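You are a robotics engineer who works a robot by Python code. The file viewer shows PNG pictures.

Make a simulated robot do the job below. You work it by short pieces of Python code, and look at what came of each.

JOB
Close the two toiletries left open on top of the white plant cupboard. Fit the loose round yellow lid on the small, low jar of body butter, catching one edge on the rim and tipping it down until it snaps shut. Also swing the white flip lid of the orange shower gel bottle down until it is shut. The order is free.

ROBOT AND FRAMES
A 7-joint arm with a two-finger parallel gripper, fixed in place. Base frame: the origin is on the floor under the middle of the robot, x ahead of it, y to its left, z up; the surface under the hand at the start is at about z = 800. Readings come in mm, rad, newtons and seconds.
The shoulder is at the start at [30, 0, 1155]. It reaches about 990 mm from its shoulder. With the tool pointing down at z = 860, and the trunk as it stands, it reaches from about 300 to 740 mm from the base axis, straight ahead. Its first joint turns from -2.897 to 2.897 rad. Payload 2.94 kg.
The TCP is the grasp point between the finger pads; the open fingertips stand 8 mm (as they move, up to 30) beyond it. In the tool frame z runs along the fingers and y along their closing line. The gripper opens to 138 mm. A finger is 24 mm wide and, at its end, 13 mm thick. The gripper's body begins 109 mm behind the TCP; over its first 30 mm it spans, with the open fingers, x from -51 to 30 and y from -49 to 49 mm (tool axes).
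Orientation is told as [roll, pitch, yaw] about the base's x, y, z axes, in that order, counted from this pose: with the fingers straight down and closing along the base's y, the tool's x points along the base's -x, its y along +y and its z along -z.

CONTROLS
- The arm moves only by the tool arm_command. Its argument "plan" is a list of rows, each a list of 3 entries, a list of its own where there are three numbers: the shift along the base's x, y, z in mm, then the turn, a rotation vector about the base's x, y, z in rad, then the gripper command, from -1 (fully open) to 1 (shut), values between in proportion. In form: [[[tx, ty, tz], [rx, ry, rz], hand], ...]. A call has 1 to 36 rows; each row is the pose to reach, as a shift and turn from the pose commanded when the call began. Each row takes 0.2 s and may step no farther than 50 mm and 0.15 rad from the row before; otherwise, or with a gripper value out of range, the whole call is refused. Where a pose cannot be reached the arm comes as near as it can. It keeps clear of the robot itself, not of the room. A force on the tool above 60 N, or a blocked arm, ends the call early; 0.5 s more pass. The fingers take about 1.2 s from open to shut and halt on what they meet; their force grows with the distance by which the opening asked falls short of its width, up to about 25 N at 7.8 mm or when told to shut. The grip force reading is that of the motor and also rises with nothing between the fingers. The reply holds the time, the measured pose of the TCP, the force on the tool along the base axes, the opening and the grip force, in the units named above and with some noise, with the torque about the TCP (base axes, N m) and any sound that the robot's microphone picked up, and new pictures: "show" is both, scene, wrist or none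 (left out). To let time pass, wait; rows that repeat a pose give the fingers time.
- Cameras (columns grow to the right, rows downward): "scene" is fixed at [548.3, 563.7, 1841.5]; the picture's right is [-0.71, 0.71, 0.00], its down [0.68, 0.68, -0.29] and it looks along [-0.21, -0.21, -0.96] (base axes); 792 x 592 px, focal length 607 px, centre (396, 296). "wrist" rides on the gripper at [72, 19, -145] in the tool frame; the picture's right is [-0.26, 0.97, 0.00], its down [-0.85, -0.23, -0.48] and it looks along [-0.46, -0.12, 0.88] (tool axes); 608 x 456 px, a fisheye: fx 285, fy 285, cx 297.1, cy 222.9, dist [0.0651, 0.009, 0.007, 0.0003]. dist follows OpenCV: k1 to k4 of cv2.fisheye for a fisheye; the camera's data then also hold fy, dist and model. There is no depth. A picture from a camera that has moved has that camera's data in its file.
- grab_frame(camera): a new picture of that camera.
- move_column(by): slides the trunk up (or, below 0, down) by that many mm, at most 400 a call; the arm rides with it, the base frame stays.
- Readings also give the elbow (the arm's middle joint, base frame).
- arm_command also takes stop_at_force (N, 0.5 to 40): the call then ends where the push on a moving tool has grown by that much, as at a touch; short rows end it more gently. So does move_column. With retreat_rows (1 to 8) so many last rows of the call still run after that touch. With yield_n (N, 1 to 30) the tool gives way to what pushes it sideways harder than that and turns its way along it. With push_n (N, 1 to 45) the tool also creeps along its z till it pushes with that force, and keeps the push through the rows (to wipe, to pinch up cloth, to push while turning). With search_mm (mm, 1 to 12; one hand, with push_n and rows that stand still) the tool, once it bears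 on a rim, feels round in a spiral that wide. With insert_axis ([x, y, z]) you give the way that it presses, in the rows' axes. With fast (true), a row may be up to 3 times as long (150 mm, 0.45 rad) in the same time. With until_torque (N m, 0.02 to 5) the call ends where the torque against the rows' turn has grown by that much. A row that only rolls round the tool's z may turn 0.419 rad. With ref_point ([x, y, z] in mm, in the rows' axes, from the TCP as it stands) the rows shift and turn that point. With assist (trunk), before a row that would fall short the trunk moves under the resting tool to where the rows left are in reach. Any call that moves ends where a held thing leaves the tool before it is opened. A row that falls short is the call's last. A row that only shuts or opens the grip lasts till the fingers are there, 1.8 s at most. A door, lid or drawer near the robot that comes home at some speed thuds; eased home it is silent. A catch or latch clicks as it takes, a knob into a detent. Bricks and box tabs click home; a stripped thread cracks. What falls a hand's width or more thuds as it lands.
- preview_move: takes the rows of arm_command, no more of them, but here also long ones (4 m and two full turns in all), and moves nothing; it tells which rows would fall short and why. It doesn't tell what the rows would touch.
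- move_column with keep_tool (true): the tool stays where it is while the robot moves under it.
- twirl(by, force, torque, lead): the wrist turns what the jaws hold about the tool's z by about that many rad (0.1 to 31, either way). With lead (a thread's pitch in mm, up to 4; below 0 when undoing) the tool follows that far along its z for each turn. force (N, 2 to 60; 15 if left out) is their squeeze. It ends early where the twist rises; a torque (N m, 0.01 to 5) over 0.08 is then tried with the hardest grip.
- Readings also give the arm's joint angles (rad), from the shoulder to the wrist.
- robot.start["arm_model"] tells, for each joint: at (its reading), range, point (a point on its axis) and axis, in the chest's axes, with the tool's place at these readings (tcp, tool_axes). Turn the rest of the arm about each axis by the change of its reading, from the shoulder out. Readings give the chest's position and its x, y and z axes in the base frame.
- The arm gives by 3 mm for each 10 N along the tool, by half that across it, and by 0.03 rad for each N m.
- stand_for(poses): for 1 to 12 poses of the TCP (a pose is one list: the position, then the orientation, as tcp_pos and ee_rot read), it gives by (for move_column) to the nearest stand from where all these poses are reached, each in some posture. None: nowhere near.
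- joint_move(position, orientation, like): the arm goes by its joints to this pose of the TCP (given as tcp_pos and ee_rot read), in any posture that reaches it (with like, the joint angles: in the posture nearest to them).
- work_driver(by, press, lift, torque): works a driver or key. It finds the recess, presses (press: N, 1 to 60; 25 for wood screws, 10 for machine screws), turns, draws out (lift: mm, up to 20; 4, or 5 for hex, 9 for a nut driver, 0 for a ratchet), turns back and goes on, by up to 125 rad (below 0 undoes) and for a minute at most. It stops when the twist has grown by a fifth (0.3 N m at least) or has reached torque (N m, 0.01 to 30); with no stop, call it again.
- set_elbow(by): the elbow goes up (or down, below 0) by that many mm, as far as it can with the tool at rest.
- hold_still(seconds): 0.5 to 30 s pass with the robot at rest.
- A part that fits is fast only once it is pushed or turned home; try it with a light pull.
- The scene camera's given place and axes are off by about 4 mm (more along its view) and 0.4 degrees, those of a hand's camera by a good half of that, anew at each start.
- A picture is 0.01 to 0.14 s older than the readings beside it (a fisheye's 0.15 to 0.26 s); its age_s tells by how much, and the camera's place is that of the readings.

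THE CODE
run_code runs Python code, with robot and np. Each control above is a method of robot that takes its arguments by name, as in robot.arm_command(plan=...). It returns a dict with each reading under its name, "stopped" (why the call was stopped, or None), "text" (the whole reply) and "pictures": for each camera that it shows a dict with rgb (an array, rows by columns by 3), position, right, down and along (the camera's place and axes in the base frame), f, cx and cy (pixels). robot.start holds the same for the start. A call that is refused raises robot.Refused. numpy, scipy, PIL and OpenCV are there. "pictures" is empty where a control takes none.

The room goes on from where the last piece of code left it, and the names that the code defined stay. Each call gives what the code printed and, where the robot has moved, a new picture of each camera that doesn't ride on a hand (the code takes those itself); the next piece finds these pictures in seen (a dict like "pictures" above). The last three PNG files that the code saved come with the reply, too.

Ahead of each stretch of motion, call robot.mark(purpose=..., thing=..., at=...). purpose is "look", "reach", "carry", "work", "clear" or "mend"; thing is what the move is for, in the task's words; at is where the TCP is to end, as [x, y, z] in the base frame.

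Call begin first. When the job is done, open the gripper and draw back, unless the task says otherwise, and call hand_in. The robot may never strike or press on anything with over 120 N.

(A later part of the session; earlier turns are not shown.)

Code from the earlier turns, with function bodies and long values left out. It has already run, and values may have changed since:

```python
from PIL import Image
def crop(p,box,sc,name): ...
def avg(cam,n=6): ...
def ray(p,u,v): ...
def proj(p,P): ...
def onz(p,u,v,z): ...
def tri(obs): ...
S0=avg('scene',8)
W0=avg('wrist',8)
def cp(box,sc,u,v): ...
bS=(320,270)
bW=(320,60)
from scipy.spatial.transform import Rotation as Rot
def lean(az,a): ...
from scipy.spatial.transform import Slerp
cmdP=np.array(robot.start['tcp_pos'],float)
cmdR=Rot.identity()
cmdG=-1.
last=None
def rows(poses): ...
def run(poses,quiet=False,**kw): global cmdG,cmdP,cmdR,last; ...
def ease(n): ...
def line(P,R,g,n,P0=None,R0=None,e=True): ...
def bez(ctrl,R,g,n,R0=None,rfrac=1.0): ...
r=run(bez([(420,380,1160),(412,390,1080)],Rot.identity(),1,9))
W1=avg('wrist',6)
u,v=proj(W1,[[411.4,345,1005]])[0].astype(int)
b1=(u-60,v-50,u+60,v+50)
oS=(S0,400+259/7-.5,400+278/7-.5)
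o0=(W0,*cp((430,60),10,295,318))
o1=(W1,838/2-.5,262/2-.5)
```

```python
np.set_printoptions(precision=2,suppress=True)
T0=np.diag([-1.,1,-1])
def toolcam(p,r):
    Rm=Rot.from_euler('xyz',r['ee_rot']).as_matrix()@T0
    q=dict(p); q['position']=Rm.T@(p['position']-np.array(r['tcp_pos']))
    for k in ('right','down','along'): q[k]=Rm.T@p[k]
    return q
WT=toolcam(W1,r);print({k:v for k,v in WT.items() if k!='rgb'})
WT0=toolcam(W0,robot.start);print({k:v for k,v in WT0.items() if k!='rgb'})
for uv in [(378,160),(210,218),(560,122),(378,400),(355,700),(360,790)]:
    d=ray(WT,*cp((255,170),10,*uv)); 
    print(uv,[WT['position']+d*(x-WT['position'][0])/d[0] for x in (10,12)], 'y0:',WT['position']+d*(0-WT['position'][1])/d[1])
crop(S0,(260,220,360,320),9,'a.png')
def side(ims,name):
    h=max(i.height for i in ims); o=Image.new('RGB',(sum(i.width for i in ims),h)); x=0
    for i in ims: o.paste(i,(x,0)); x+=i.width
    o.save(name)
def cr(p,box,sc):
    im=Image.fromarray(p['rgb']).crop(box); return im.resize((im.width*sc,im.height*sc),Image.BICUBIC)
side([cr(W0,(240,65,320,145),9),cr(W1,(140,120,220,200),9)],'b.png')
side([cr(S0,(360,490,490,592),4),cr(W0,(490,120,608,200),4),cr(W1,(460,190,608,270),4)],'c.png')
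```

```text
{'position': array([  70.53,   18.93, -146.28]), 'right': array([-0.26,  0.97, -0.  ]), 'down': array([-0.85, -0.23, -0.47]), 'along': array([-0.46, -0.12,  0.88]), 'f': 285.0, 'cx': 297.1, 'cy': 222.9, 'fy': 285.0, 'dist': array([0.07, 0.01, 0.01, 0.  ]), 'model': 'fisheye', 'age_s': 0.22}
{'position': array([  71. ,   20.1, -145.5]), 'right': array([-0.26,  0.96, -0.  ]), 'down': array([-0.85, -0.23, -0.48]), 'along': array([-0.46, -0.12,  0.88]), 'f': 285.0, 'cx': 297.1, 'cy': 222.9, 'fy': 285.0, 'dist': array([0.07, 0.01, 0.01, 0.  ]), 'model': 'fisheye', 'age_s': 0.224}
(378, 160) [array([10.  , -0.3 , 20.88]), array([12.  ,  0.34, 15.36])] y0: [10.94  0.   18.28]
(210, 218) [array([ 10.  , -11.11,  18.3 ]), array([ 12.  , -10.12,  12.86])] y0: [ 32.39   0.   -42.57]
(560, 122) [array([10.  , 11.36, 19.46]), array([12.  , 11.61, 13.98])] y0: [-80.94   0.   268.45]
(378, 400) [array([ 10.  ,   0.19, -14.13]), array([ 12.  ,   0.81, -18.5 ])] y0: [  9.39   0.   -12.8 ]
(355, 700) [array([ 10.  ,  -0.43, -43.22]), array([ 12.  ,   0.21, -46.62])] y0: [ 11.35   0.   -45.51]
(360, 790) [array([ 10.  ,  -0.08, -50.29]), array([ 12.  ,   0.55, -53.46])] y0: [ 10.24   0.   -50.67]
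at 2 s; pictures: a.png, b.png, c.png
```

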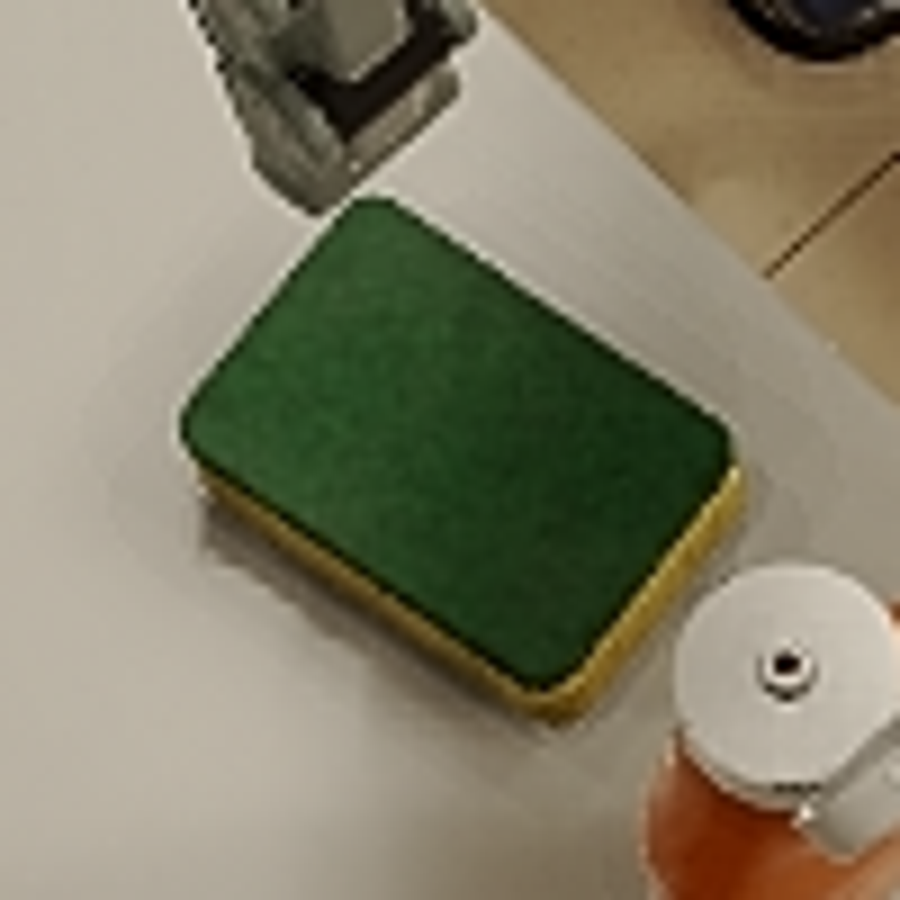

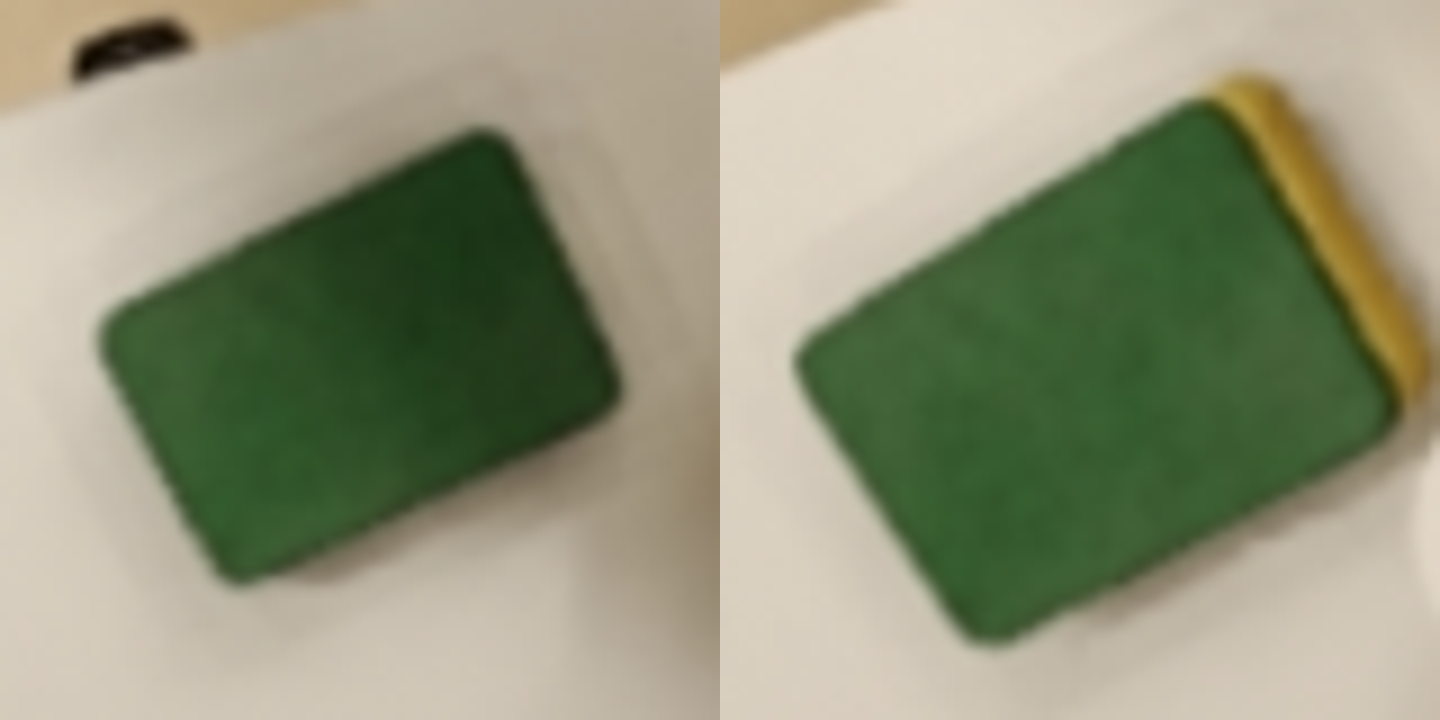

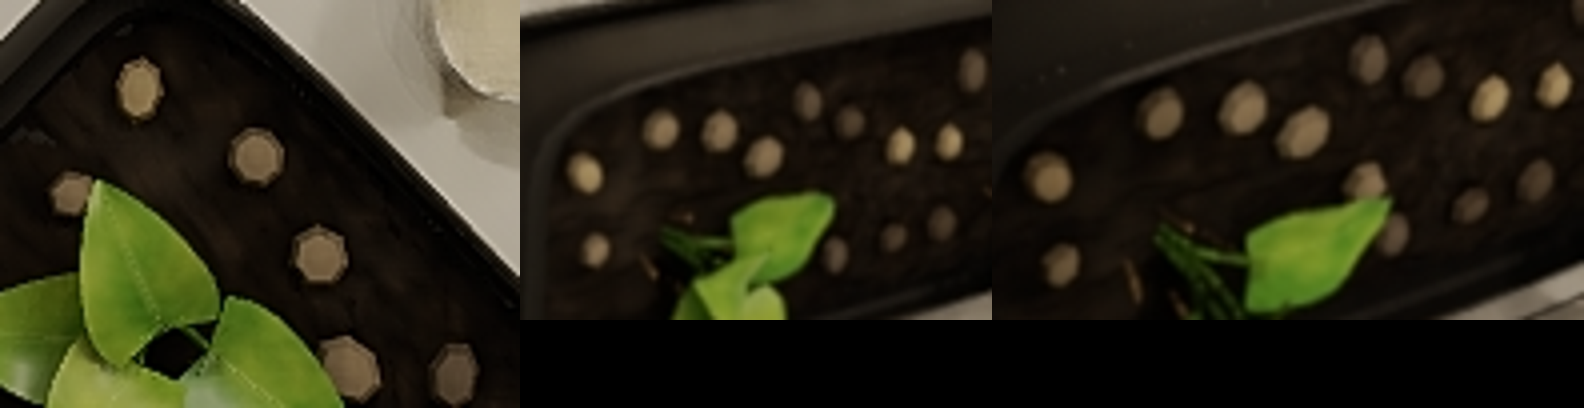

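```python
from scipy.optimize import least_squares
feat={
'spout':dict(S=cp(bS,12,328,286),W0=cp(bW,12,506,478),W1=cp(b1,9,453,409)),
'lid':dict(S=cp((405,405),8,257,280),W0=cp((430,60),10,295,318),W1=cp((385,90),8,270,328)),
'sp1':dict(S=cp((260,220),9,368,200),W0=cp((240,65),9,102,335),W1=cp((140,120),9,797-720,360)),
'sp2':dict(S=cp((260,220),9,182,428),W0=cp((240,65),9,234,583),W1=cp((140,120),9,990-720,645)),
'sp3':dict(S=cp((260,220),9,540,685),W0=cp((240,65),9,618,400),W1=cp((140,120),9,1395-720,415)),
'sp4':dict(S=cp((260,220),9,730,448),W0=cp((240,65),9,492,130),W1=cp((140,120),9,1208-720,100)),
'p1':dict(S=cp((360,490),4,139,90),W0=cp((490,120),4,586-520,173),W1=cp((460,190),4,1049-992,177)),
'p2':dict(S=cp((360,490),4,256,157),W0=cp((490,120),4,661-520,129),W1=cp((460,190),4,1162-992,113)),
'p3':dict(S=cp((360,490),4,320,255),W0=cp((490,120),4,720-520,131),W1=cp((460,190),4,1243-992,108)),
'p4':dict(S=cp((360,490),4,349,368),W0=cp((490,120),4,764-520,157),W1=cp((460,190),4,1304-992,131)),
'p5':dict(S=cp((360,490),4,454,374),W0=cp((490,120),4,808-520,101),W1=cp((460,190),4,1369-992,59)),
'leaf':dict(S=(187,320),W0=(676/2-.5,588/2-.5)),
'leaf2':dict(S=(221,324),W0=(640/2-.5,441/2-.5),W1=(431/2-.5,633/2-.5)),
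}
del feat['leaf']
views={'S':S0,'W0':W0,'W1':W1}
def adj(p,x,wrist):
    q=dict(p); M=np.array([p['right'],p['down'],p['along']]).T
    U,_,Vt=np.linalg.svd(M); M=U@Vt
    q['position']=p['position']+M@x[:3]; M2=M@Rot.from_rotvec(x[3:6]).as_matrix()
    q['right'],q['down'],q['along']=M2.T
    return q
def ba(feat,views,extra=None):
    names=list(feat); X0=[tri([(views[k],*uv) for k,uv in feat[n].items()])[0] for n in names]
    wk=[k for k in views if k[0]=='W']
    def mk(x):
        V={}
        for k,p in views.items():
            V[k]=adj(p,x[:6],0) if k[0]=='S' else adj(p,x[6:12]+x[12+6*wk.index(k):18+6*wk.index(k)],1)
        return V
    o=12+6*len(wk)
    def res(x):
        V=mk(x); out=[x[:3]/np.array([3,3,5]),x[3:6]/0.005,x[6:9]/1.8,x[9:12]/0.003]
        for i in range(len(wk)): out+= [x[12+6*i:15+6*i]/0.4,x[15+6*i:18+6*i]/0.001]
        for i,n in enumerate(names):
            for k,uv in feat[n].items(): out.append((proj(V[k],x[o+3*i:o+3+3*i])[0]-uv)/0.4)
        if extra: out+=extra(x,V,{n:x[o+3*i:o+3+3*i] for i,n in enumerate(names)})
        return np.concatenate(out)
    s=least_squares(res,np.r_[np.zeros(o),np.ravel(X0)],x_scale='jac',loss='soft_l1')
    C=np.linalg.inv(s.jac.T@s.jac); sd=np.sqrt(np.diag(C))
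    print('scene',s.x[:3],s.x[3:6]*1000,'wrist',s.x[6:9],s.x[9:12]*1000,'cost',s.cost)
    V=mk(s.x)
    for i,n in enumerate(names): print(n,s.x[o+3*i:o+3+3*i],sd[o+3*i:o+3+3*i],[round(float(np.linalg.norm(proj(V[k],s.x[o+3*i:o+3+3*i])[0]-uv)),1) for k,uv in feat[n].items()])
    return s.x,V
xb,V=ba(feat,views)
```

```text
scene [-0.33  1.14  4.03] [-8.26  3.69 -2.64] wrist [-0.16  0.04 -0.57] [-0.91 -2.16 -0.84] cost 12.002940648350478
spout [412.6  329.1  978.69] [2.07 2.08 2.59] [0.4, 0.3, 0.5]
lid [454.6  570.69 803.12] [2.4  2.68 3.97] [0.2, 0.1, 0.3]
sp1 [381.82 160.08 828.03] [2.46 2.53 3.47] [0.1, 0.4, 0.2]
sp2 [440.22 170.64 827.39] [2.5  2.52 3.63] [0.5, 0.0, 0.5]
sp3 [424.86 257.52 823.76] [2.4  2.47 3.61] [0.5, 0.3, 0.2]
sp4 [365.34 247.32 824.08] [2.38 2.41 3.45] [0.3, 0.3, 0.1]
p1 [580.26 597.43 921.74] [2.5  2.58 3.16] [0.1, 0.3, 0.2]
p2 [566.56 642.66 921.69] [2.5  2.73 3.25] [0.2, 0.2, 0.3]
p3 [574.04 680.49 921.68] [2.55 2.9  3.35] [0.2, 0.1, 0.3]
p4 [592.91 712.81 921.56] [2.64 3.04 3.4 ] [0.1, 0.1, 0.1]
p5 [568.32 739.68 922.49] [2.59 3.16 3.44] [0.1, 0.2, 0.1]
leaf2 [575.84 233.01 975.51] [2.44 2.37 2.66] [0.4, 0.9, 0.7]
at 2 s; pictures: none, as the robot has not moved
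```

```python
from PIL import ImageDraw
def overlay(p,box,sc,curves,gain=None):
    im=cr(p,box,sc)
    if gain:
        a=np.array(im).astype(float); a=np.clip((a-gain[0])*255/(gain[1]-gain[0]),0,255); im=Image.fromarray(a.astype(np.uint8))
    d=ImageDraw.Draw(im)
    for C,col in curves:
        uv=(proj(p,C)+.5-np.array(box[:2]))*sc
        for a in uv: d.ellipse([a[0]-1.2,a[1]-1.2,a[0]+1.2,a[1]+1.2],fill=col)
    return im
th=np.linspace(0,2*np.pi,60,endpoint=False)
def circ(c,R,Rm=np.eye(3)): return np.array(c)+(np.c_[R*np.cos(th),R*np.sin(th),0*th])@Rm.T
def capmodel(c,R,ang,t,hz=0,hy=0.5,az=0):
    c=np.array(c,float); Z=Rot.from_euler('z',az).as_matrix()
    h=c+Z@np.array([0,R+hy,hz]); M=Z@Rot.from_euler('x',-np.radians(ang)).as_matrix()
    return [(circ(c,R),'red'),(circ(h+M@np.array([0,-R-hy,-hz]),R,M),'blue'),(circ(h+M@np.array([0,-R-hy,t-hz]),R,M),'green')]
m=capmodel((412.6,329.1,975),19.6,107,10,az=0.02)
side([overlay(V['S'],(328,276,380,322),11,m,(80,240)),overlay(V['W0'],(340,76,402,122),11,m,(80,240))],'a.png')
overlay(V['W1'],(210,150,285,205),13,m,(100,240)).save('b.png')
```

```text
at 2 s; pictures: a.png, b.png
```

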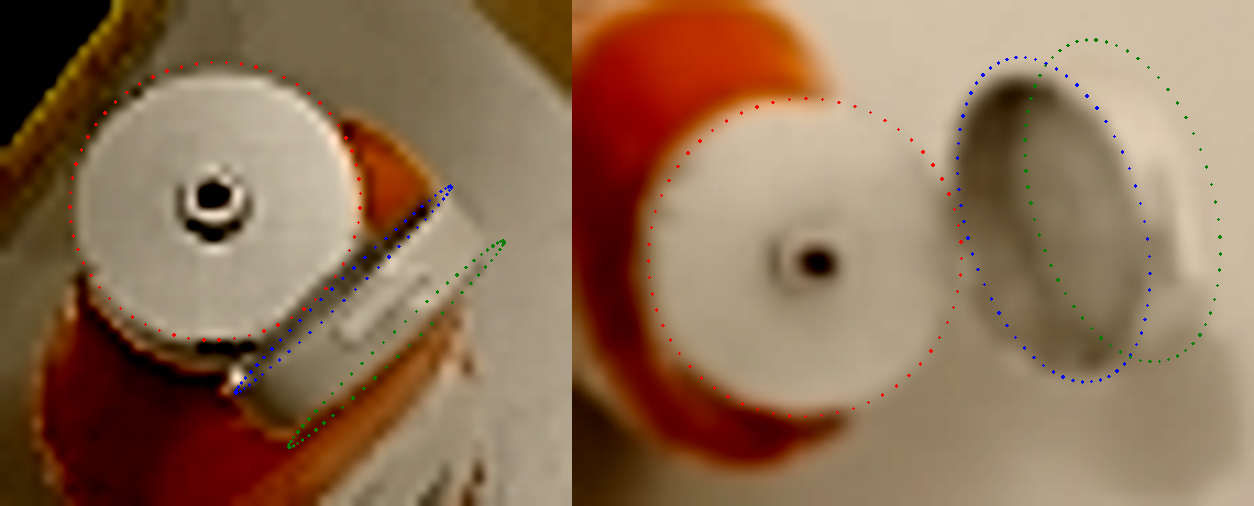

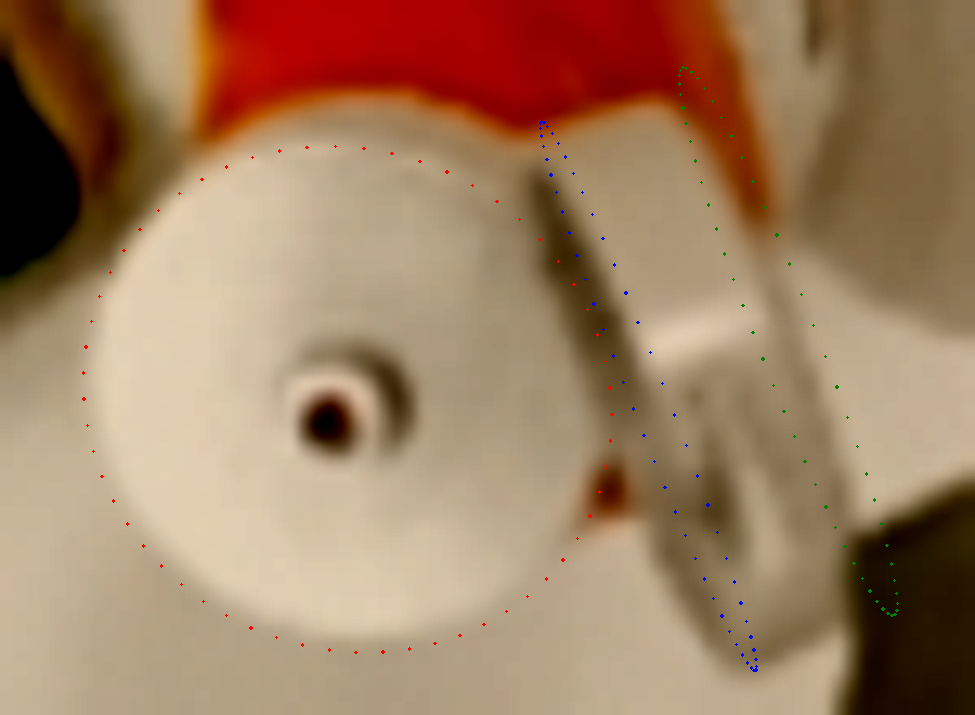

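```python
side([cr(W0,(120,215,215,345),6),cr(W0,(395,155,510,285),6)],'a.png')
WTa=adj(WT0,xb[6:12],1)
for uv,y in [((376,449),-69),((405,508),-69),((818,338),69),((820,395),69)]:
    d=ray(WT0,uv[0]/2-.5,uv[1]/2-.5); print(uv,WT0['position']+d*(y-WT0['position'][1])/d[1])
for i in range(3):
    r=robot.grab_frame(camera='wrist'); print(r['text'][:200]); print(r['pictures']['wrist']['position'])
```

```text
(376, 449) [  8.78 -69.     7.4 ]
(405, 508) [-14.36 -69.     7.11]
(818, 338) [10.36 69.    3.76]
(820, 395) [-9.43 69.    7.43]
taken
[ 339.8  408.7 1225.5]
taken
[ 339.8  408.7 1225.5]
taken
[ 339.8  408.7 1225.5]
at 2 s; pictures: a.png
```

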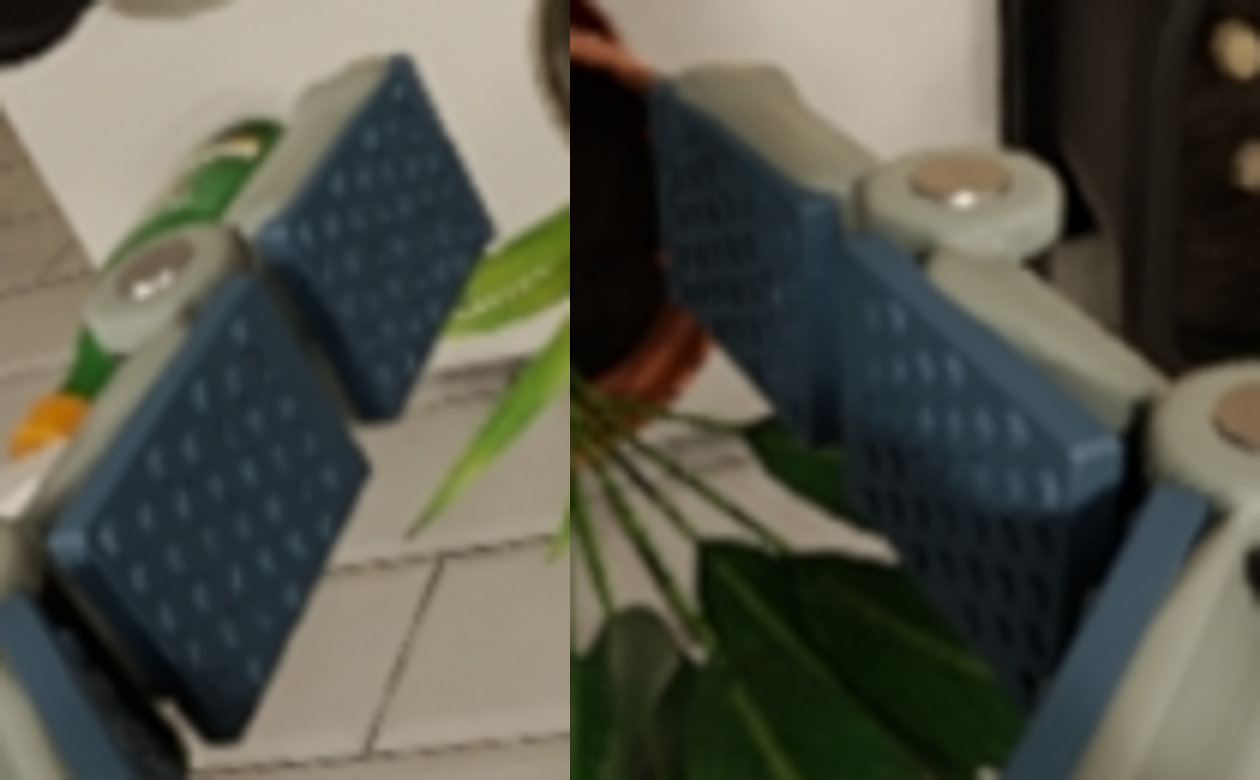

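```python
H=np.array([412.3,348.3,975.]);LT=22.
def arcP(deg,s=30.,t=10.):
    a=np.radians(deg); y=-s*np.cos(a)+t*np.sin(a); z=s*np.sin(a)+t*np.cos(a)
    return H+np.array([0,y+11.5,z+LT])
I=Rot.identity()
robot.mark(purpose='reach',thing='white flip lid of the orange shower gel bottle',at=[412.3,383,1024])
r=run(bez([(412.3,391,1026),(412.3,383,1024)],I,1,5),quiet=True)
robot.mark(purpose='work',thing='white flip lid of the orange shower gel bottle',at=list(arcP(76)))
r=run([(np.array([412.3,379,1024]),I,1),(np.array([412.3,375,1025]),I,1)]+[(arcP(a),I,1) for a in (92,84,76)],stop_at_force=4)
W2=avg('wrist',4)
def showcap(W,ang,name,c=(412.6,329.1,975)):
    Wa=adj(W,xb[6:12],1); u,v=proj(Wa,[[412,335,985]])[0].astype(int)
    bx=(u-65,v-65,u+65,v+45)
    side([cr(Wa,bx,6),overlay(Wa,bx,6,capmodel(c,18.8,ang,10,az=0.02))],name)
showcap(W2,76,'a.png')
```

```text
time_s: 5.2
tcp_pos: [411.6, 362.3, 1029.2]
ee_rot: [0.001, -0.002, -0.003]
ft_force: [-0.5, 0.3, -0.4]
wrist_torque: [-0.02, 0.0, 0.04]
finger_gap: 0.0
finger_force: 18.2
joint angles: [-0.763, 0.517, -0.005, 1.592, 0.002, 1.03, 0.759]
elbow: [179.3, 142.3, 1451.9]
joints allow a turn about the tool's z of: [2.967, -4.538]
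trunk travel left (down, up): [-375.0, 79.0]
chest position: [-0.2, 0.5, 1154.7]
chest axes: [[1.0, 0.0, 0.0], [0.0, 1.0, -0.0001], [0.0, 0.0001, 1.0]]
at 5 s; pictures: scene, a.png
```

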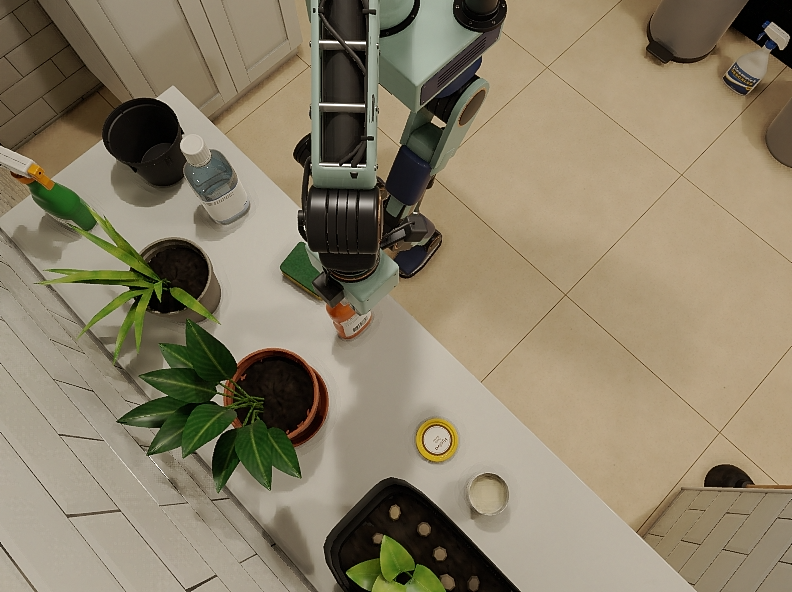

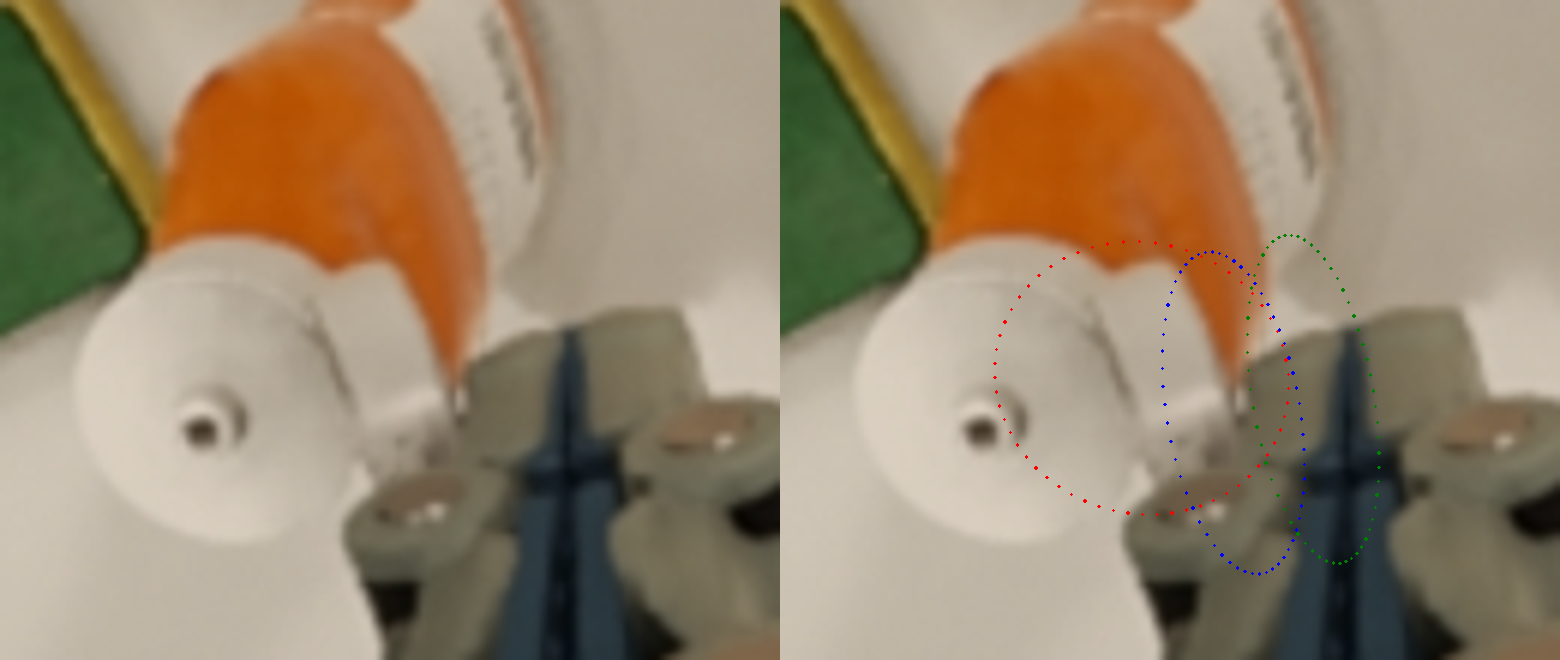

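```python
S2=avg('scene',6)
side([cr(S0,(315,270,395,355),9),cr(S2,(315,270,395,355),9)],'a.png')
W2a=adj(W2,xb[6:12],1)
def tilted(m,tilt,w=17.):
    piv=np.array([412.6,329.1-w,800]);M=Rot.from_euler('x',np.radians(tilt)).as_matrix()
    return [((C-piv)@M.T+piv,c) for C,c in m]
u,v=proj(W2a,[[412,335,985]])[0].astype(int);bx=(u-60,v-35,u+30,v+45)
side([overlay(W2a,bx,8,tilted(capmodel((412.6,329.1,975),18.8,a,10,az=0.02),5.7),(100,240)) for a in (104,96)],'b.png')
crop(W2,(150,60,400,280),4,'c.png')
```

```text
at 5 s; pictures: a.png, b.png, c.png
```

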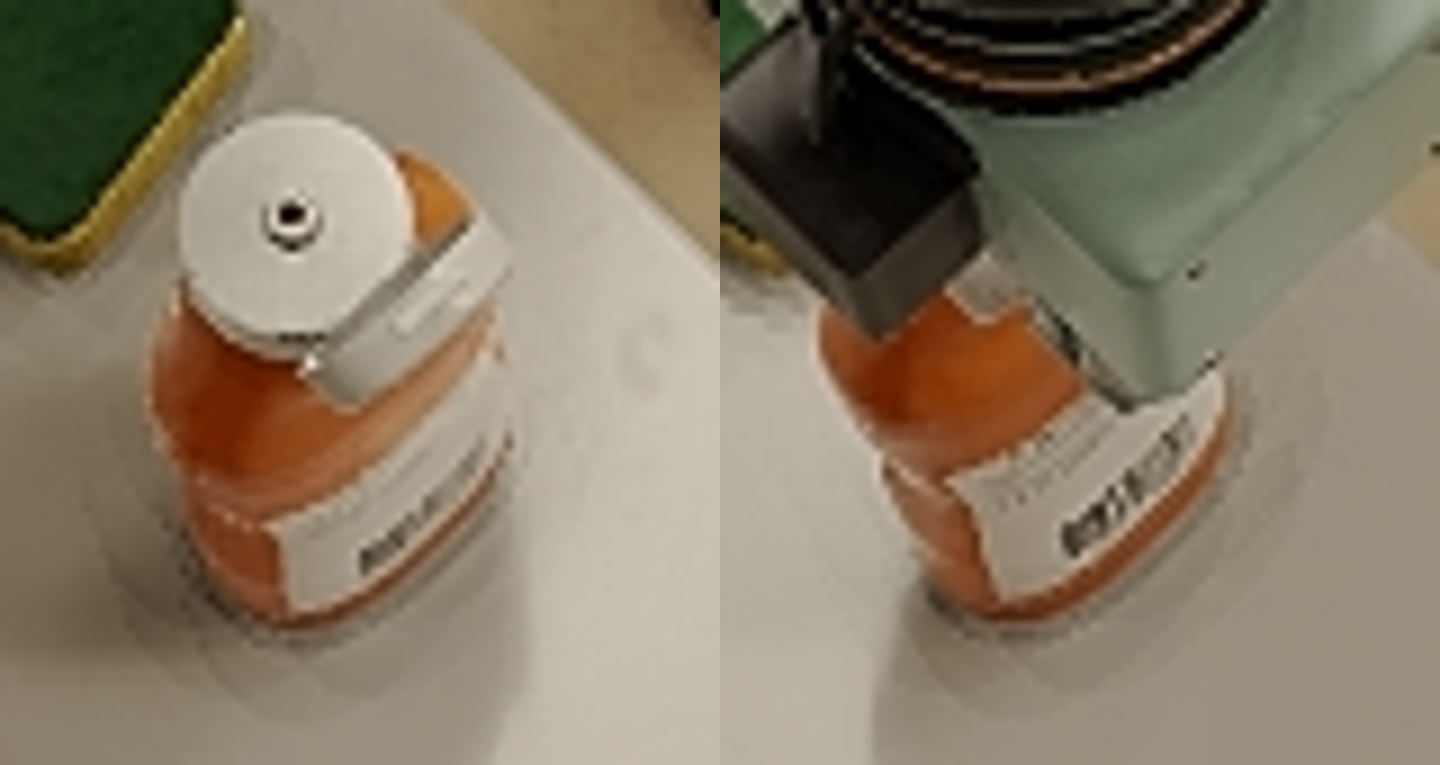

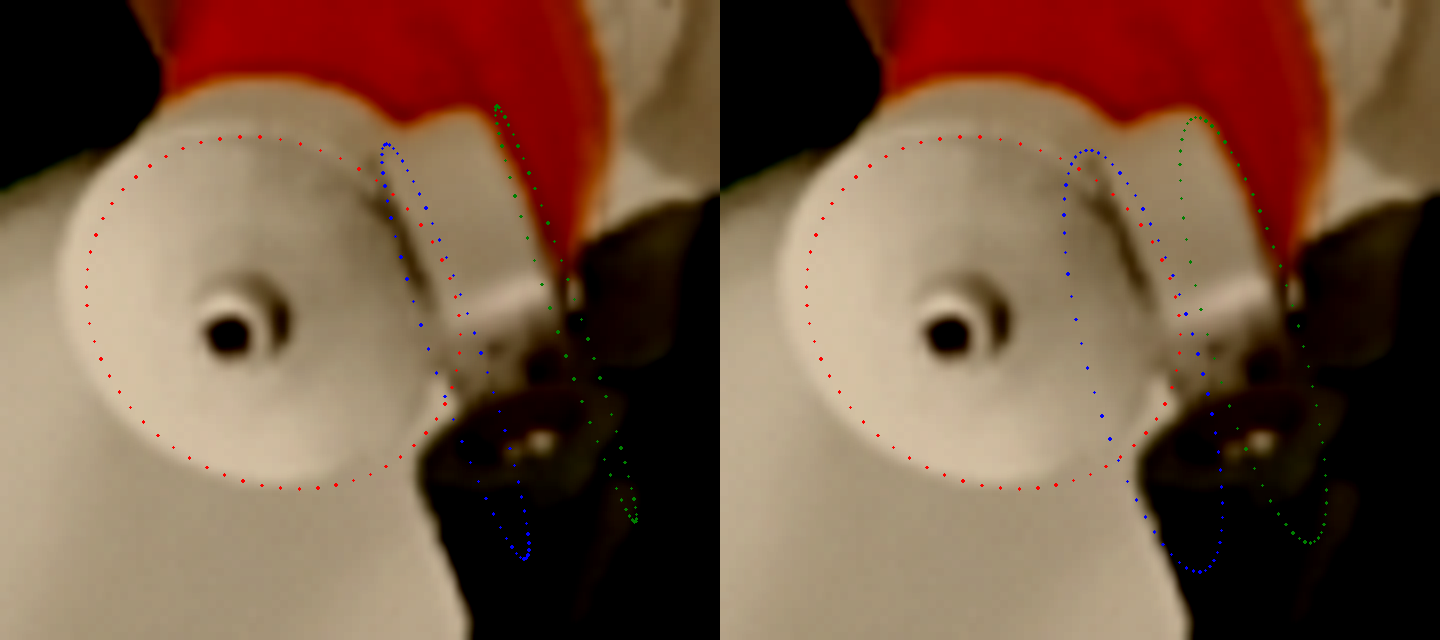

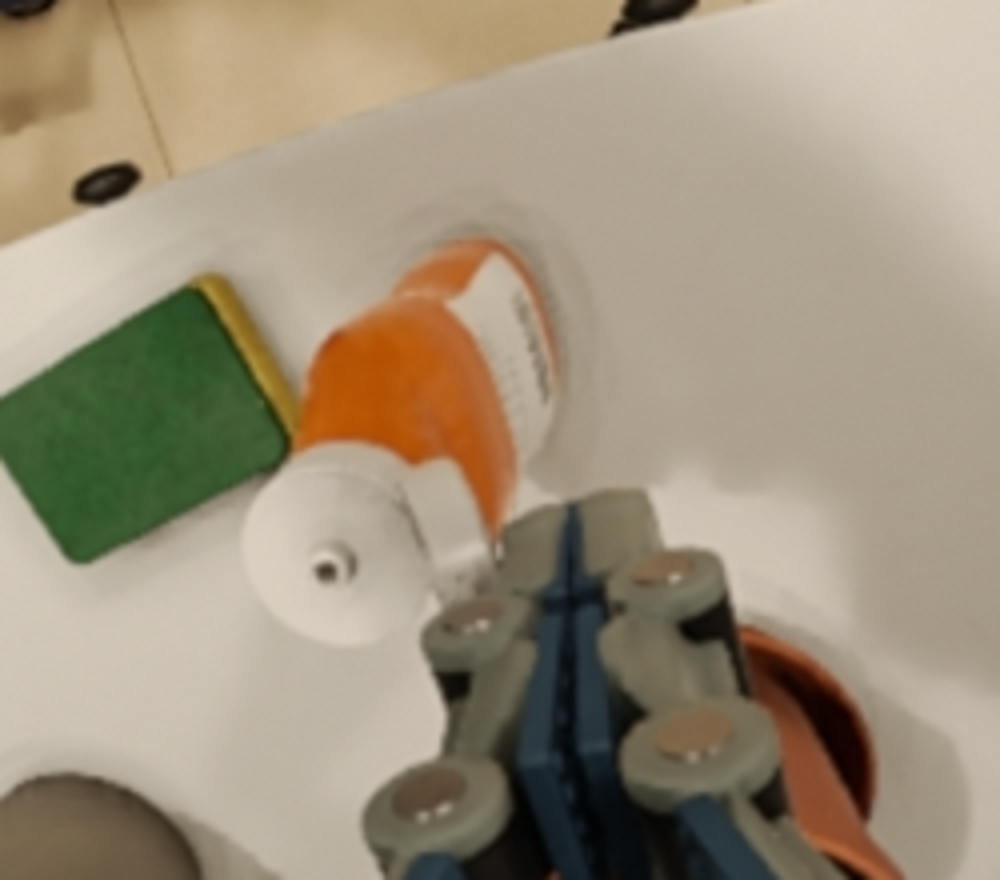

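```python
def RF(phi):  # hand closing along x; its back points at angle phi from -y toward +z
    return Rot.from_euler('x',np.radians(90-phi))*Rot.from_euler('z',np.pi/2)
def gg(gap): return 1-gap/69.
def gripP(H,theta,phi,depth=7.,off=3.,L=29.3,s=19.3,t=5.):
    a=np.radians(theta);f=np.radians(phi)
    c=H+np.array([0,-s*np.cos(a)+t*np.sin(a),s*np.sin(a)+t*np.cos(a)])
    back=np.array([0,-np.cos(f),np.sin(f)]); w=np.array([0,np.sin(f),np.cos(f)])
    return c+back*(L-depth)+w*off
H=np.array([412.6,348.3,976.])
pre=gripP(H,104,124,depth=-45)
print(pre,gripP(H,104,124),gripP(H,30,50))
pv=[(pre,RF(124),0)]+[(gripP(H,a,a+20),RF(a+20),0) for a in (104,85,65,45,30)]
print(robot.preview_move(plan=rows(pv))['text'])
robot.mark(purpose='mend',thing='orange shower gel bottle',at=[412.3,388,1026])
r=run(line((412.3,388,1026),I,1,8,e=False))
W3=avg('wrist',4)
showcap(W3,104,'a.png')
```

```text
[ 412.6   401.86 1053.44] [ 412.6   372.78 1010.33] [ 412.6   322.05 1008.99]
every row is in reach
time_s: 7.1
tcp_pos: [411.4, 388.7, 1026.2]
ee_rot: [0.0, -0.002, -0.001]
ft_force: [0.6, -0.5, 0.2]
wrist_torque: [-0.01, -0.02, -0.01]
finger_gap: 0.0
finger_force: 18.2
joint angles: [-0.794, 0.567, 0.0, 1.517, -0.002, 1.056, 0.796]
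elbow: [186.4, 158.4, 1439.7]
joints allow a turn about the tool's z of: [2.793, -4.538]
trunk travel left (down, up): [-375.0, 79.0]
chest position: [-0.2, 0.5, 1154.7]
chest axes: [[1.0, 0.0, -0.0001], [0.0, 1.0, -0.0002], [0.0001, 0.0002, 1.0]]
at 7 s; pictures: scene, a.png
```

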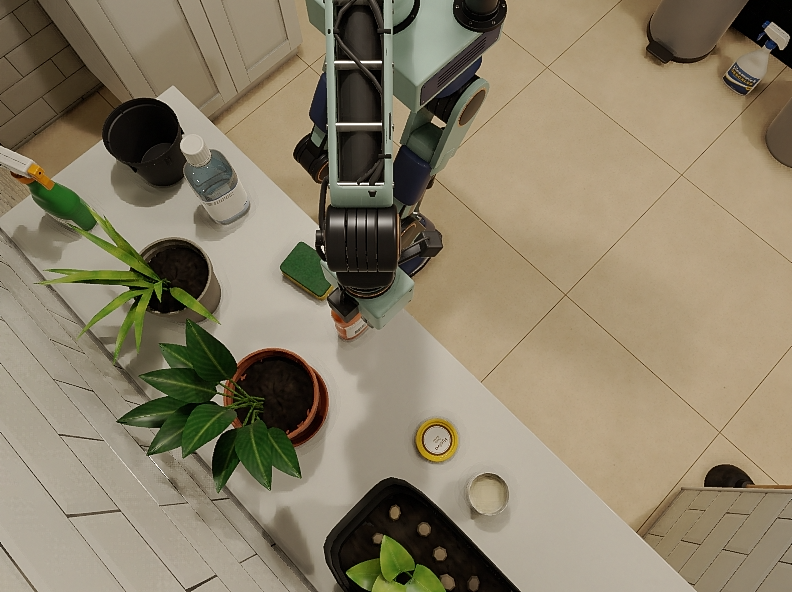

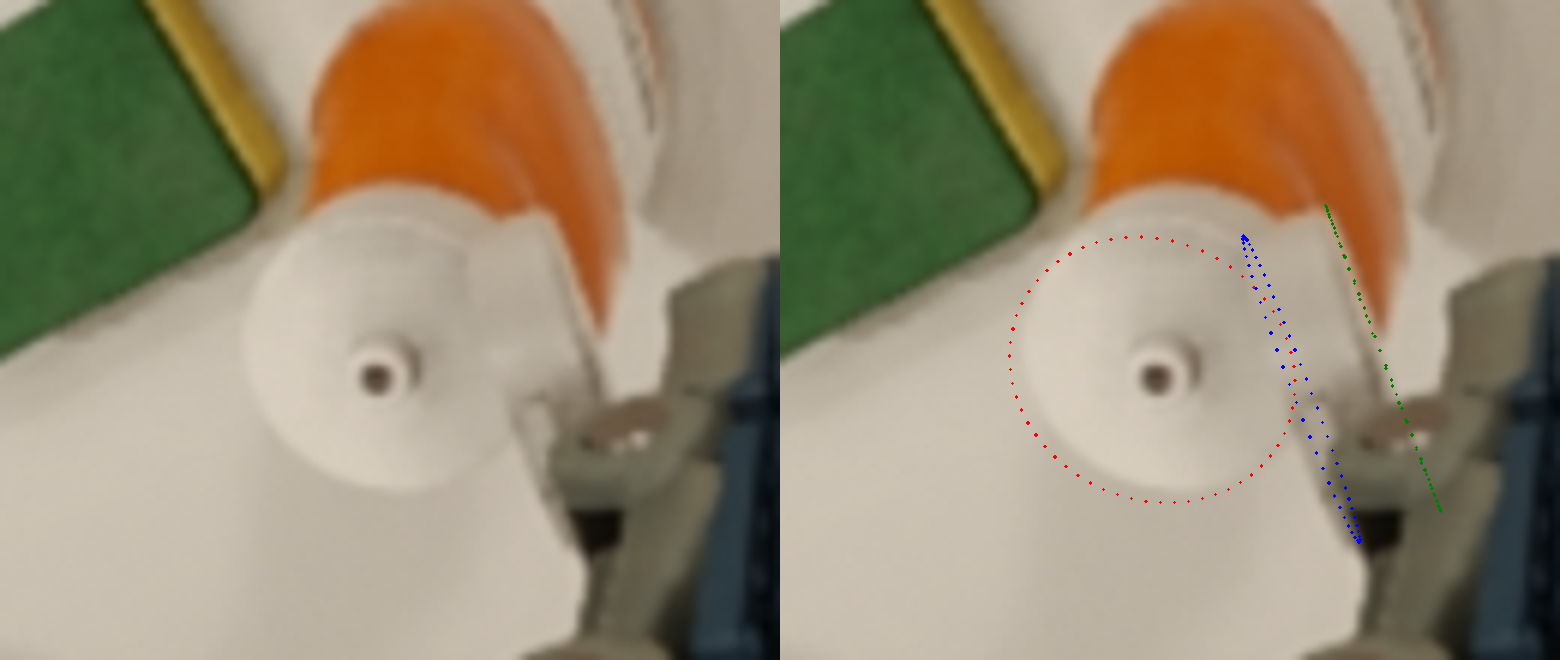

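```python
S3=avg('scene',6); W3=avg('wrist',4)
side([cr(S0,(315,270,395,355),7),cr(S3,(315,270,395,355),7)],'c.png')
robot.mark(purpose='reach',thing='white flip lid of the orange shower gel bottle',at=list(pre))
ps=bez([(412.6,402,1045),(412.6,408,1068),pre],RF(124),gg(64),15)
ps=[(P,R,1 if i<5 else 1+(gg(64)-1)*min(1,(i-4)/6)) for i,(P,R,g) in enumerate(ps)]
r=run(ps); r4=r
W4=avg('wrist',6);S4=avg('scene',6)
crop(W4,(0,0,608,456),2,'a.png')
showcap(W4,104,'b.png')
```

```text
time_s: 10.5
tcp_pos: [411.9, 402.6, 1054.3]
ee_rot: [0.001, 0.598, 1.576]
ft_force: [-0.4, 0.1, 0.3]
wrist_torque: [-0.04, -0.03, 0.04]
finger_gap: 64.2
finger_force: 0.1
joint angles: [-0.902, 1.025, 0.18, 0.75, -0.468, 1.888, -0.567]
elbow: [225.9, 259.9, 1311.2]
joints allow a turn about the tool's z of: [3.84, -2.618]
trunk travel left (down, up): [-375.0, 79.0]
chest position: [-0.4, 0.5, 1154.7]
chest axes: [[1.0, 0.0, 0.0002], [0.0, 1.0, -0.0002], [-0.0002, 0.0002, 1.0]]
at 11 s; pictures: scene, c.png, a.png, b.png
```

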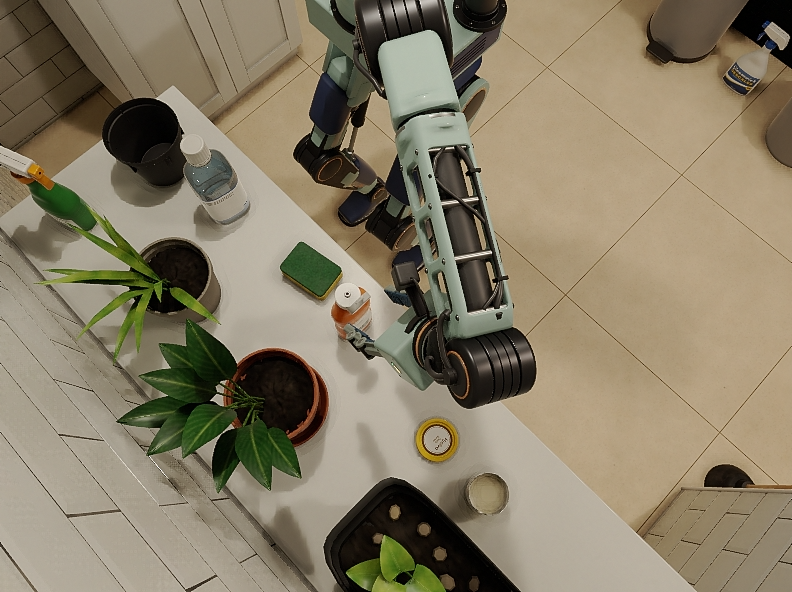

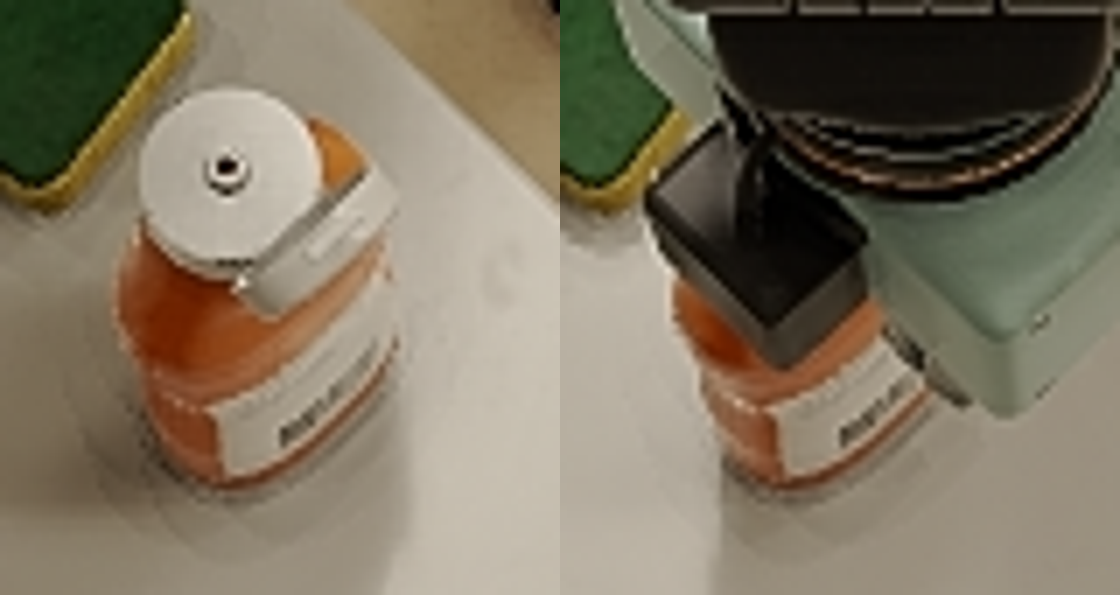

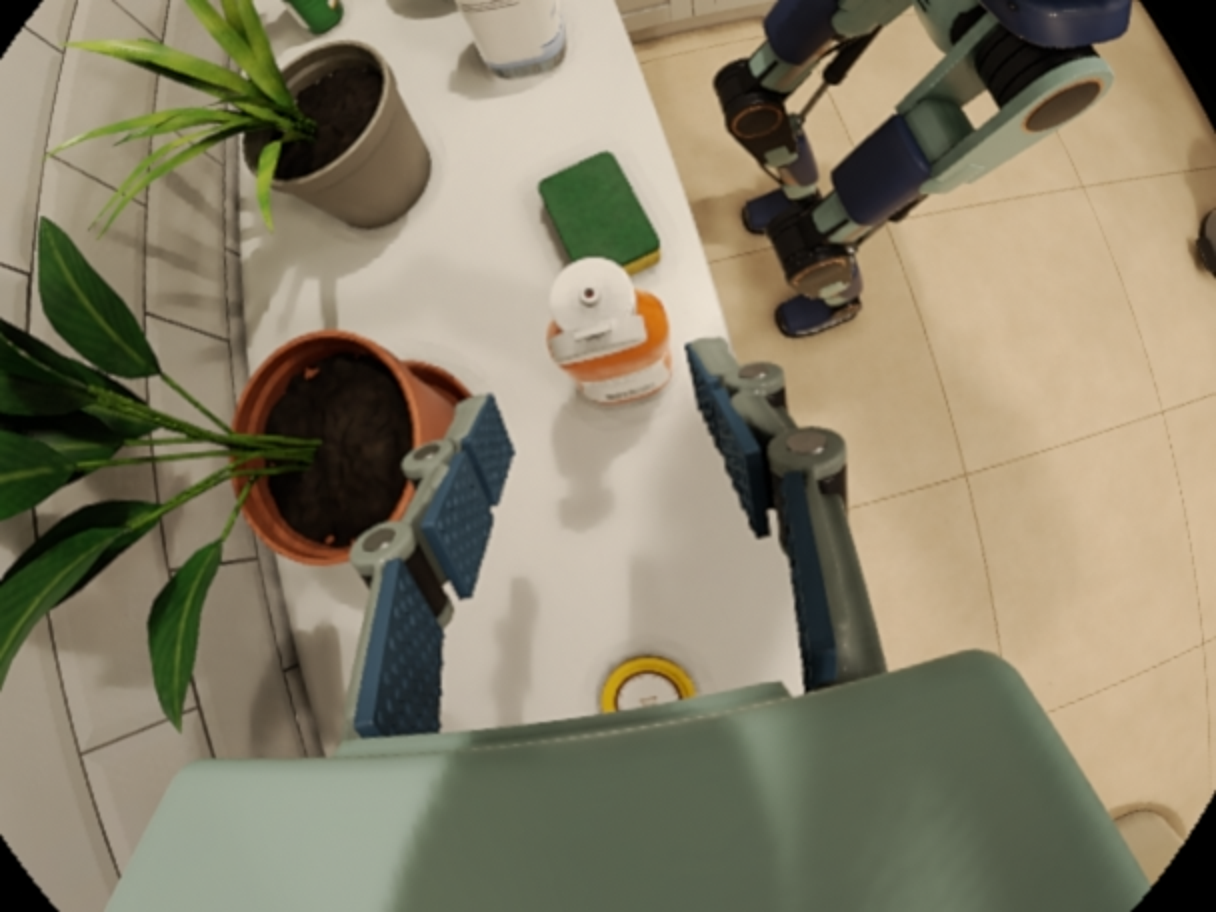

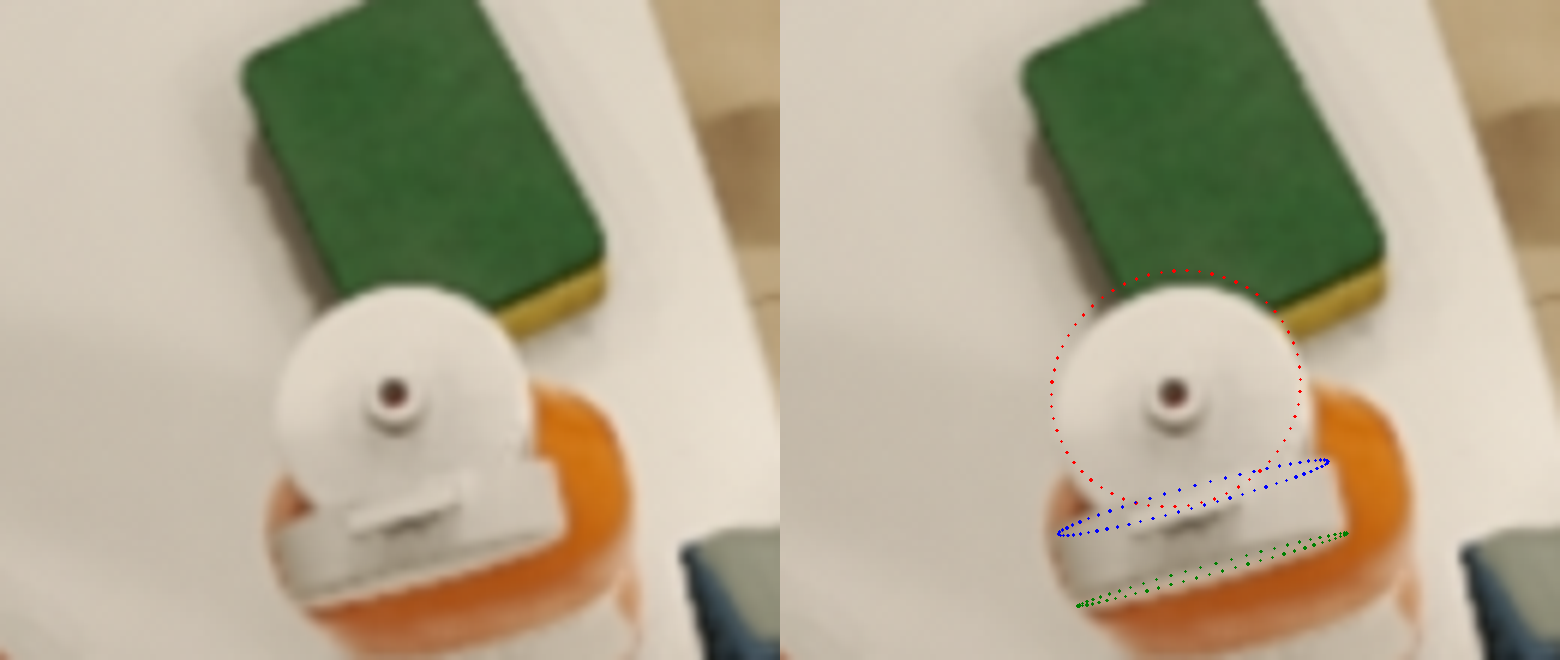

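```python
def darkc(p,u,v,rad=3):
    u0,v0=int(round(u)),int(round(v)); g=p['rgb'][v0-rad:v0+rad+1,u0-rad:u0+rad+1].astype(float).mean(2)
    w=np.clip((g.min()+g.max())/2-g,0,None); yy,xx=np.mgrid[-rad:rad+1,-rad:rad+1]
    return (u0+(w*xx).sum()/w.sum(),v0+(w*yy).sum()/w.sum())
W4a=adj(W4,xb[6:12],1);u,v=proj(W4a,[[412,335,985]])[0].astype(int);b4=(u-65,v-65)
W3a=adj(W3,xb[6:12],1);u,v=proj(W3a,[[412,335,985]])[0].astype(int);b3=(u-65,v-65)
print(darkc(S0,*feat['spout']['S'],2),darkc(S4,*feat['spout']['S'],2),darkc(W4,*cp(b4,6,394,393)),cp(b4,6,394,393),darkc(W3,*cp(b3,6,376,378),4),cp(b3,6,376,378))
feat['spout']['W4']=darkc(W4,*cp(b4,6,394,393)); feat['spout']['W3']=darkc(W3,*cp(b3,6,376,378),4)
feat['sp2']['W4']=cp(b4,6,243,70); feat['sp4']['W4']=cp(b4,6,603,250); feat['sp1']['W4']=(608/2-.5,153/2-.5)
feat['sp4']['W3']=None; del feat['sp4']['W3']
feat['leaf2']['W4']=(271/2-.5,230/2-.5)
views.update(W3=W3,W4=W4)
xb,V=ba(feat,views)
WT4=adj(toolcam(W4,r4),xb[6:12],1)
for uv,y in [((491,394),-32.1),((515,452),-32.1),((686,346),32.1),((696,402),32.1)]:
    d=ray(WT4,uv[0]/2-.5,uv[1]/2-.5); print(uv,WT4['position']+d*(y-WT4['position'][1])/d[1],WT4['position']+d*(10.7-WT4['position'][0])/d[0])
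side([cr(S0,(320,270,385,345),8),cr(S4,(320,270,385,345),8)],'a.png')
```

```text
(np.float64(346.83150736683035), np.float64(293.3755194559879)) (np.float64(346.7953807289787), np.float64(293.3644893540238)) (np.float64(294.18539176626825), np.float64(146.11739707835326)) (np.float64(294.1666666666667), np.float64(146.0)) (np.float64(226.2945), np.float64(205.5735)) (np.float64(226.16666666666666), np.float64(205.5))
scene [0.69 2.13 1.02] [-9.    3.26 -4.93] wrist [-0.45 -1.2  -0.41] [-4.28  1.4  -0.71] cost 23.869721384674754
spout [412.94 330.33 976.  ] [0.88 0.97 2.27] [0.5, 0.4, 1.2, 1.0, 0.2]
lid [455.24 573.14 801.14] [1.36 1.41 3.86] [0.3, 0.2, 0.4]
sp1 [383.35 161.17 827.3 ] [1.03 1.55 3.03] [0.2, 0.2, 0.5, 0.5]
sp2 [441.78 171.62 825.48] [1.1  1.45 2.96] [0.6, 0.1, 0.4, 0.3]
sp3 [425.96 258.66 822.04] [1.04 1.31 3.47] [0.5, 0.3, 0.3]
sp4 [366.14 248.52 824.11] [0.87 1.24 3.28] [0.6, 0.2, 0.2, 0.8]
p1 [581.23 600.28 920.4 ] [1.73 1.42 2.99] [0.1, 0.3, 0.2]
p2 [567.36 645.7  920.41] [1.76 1.64 3.07] [0.2, 0.2, 0.2]
p3 [574.77 683.72 920.54] [1.85 1.86 3.16] [0.2, 0.1, 0.3]
p4 [593.62 716.19 920.61] [1.99 2.05 3.19] [0.1, 0.2, 0.1]
p5 [568.85 743.15 921.49] [1.95 2.21 3.24] [0.1, 0.2, 0.1]
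leaf2 [577.97 234.2  973.37] [1.53 1.36 2.42] [0.7, 0.8, 0.0, 1.1]
(491, 394) [ 12.55 -32.1   18.57] [ 10.7  -33.66  23.67]
(515, 452) [-10.17 -32.1   20.53] [ 10.7  -19.42 -21.51]
(686, 346) [ 1.9  32.1  46.13] [10.7  30.29 22.12]
(696, 402) [-24.8  32.1  55.3] [ 10.7   26.82 -18.15]
at 11 s; pictures: a.png
```

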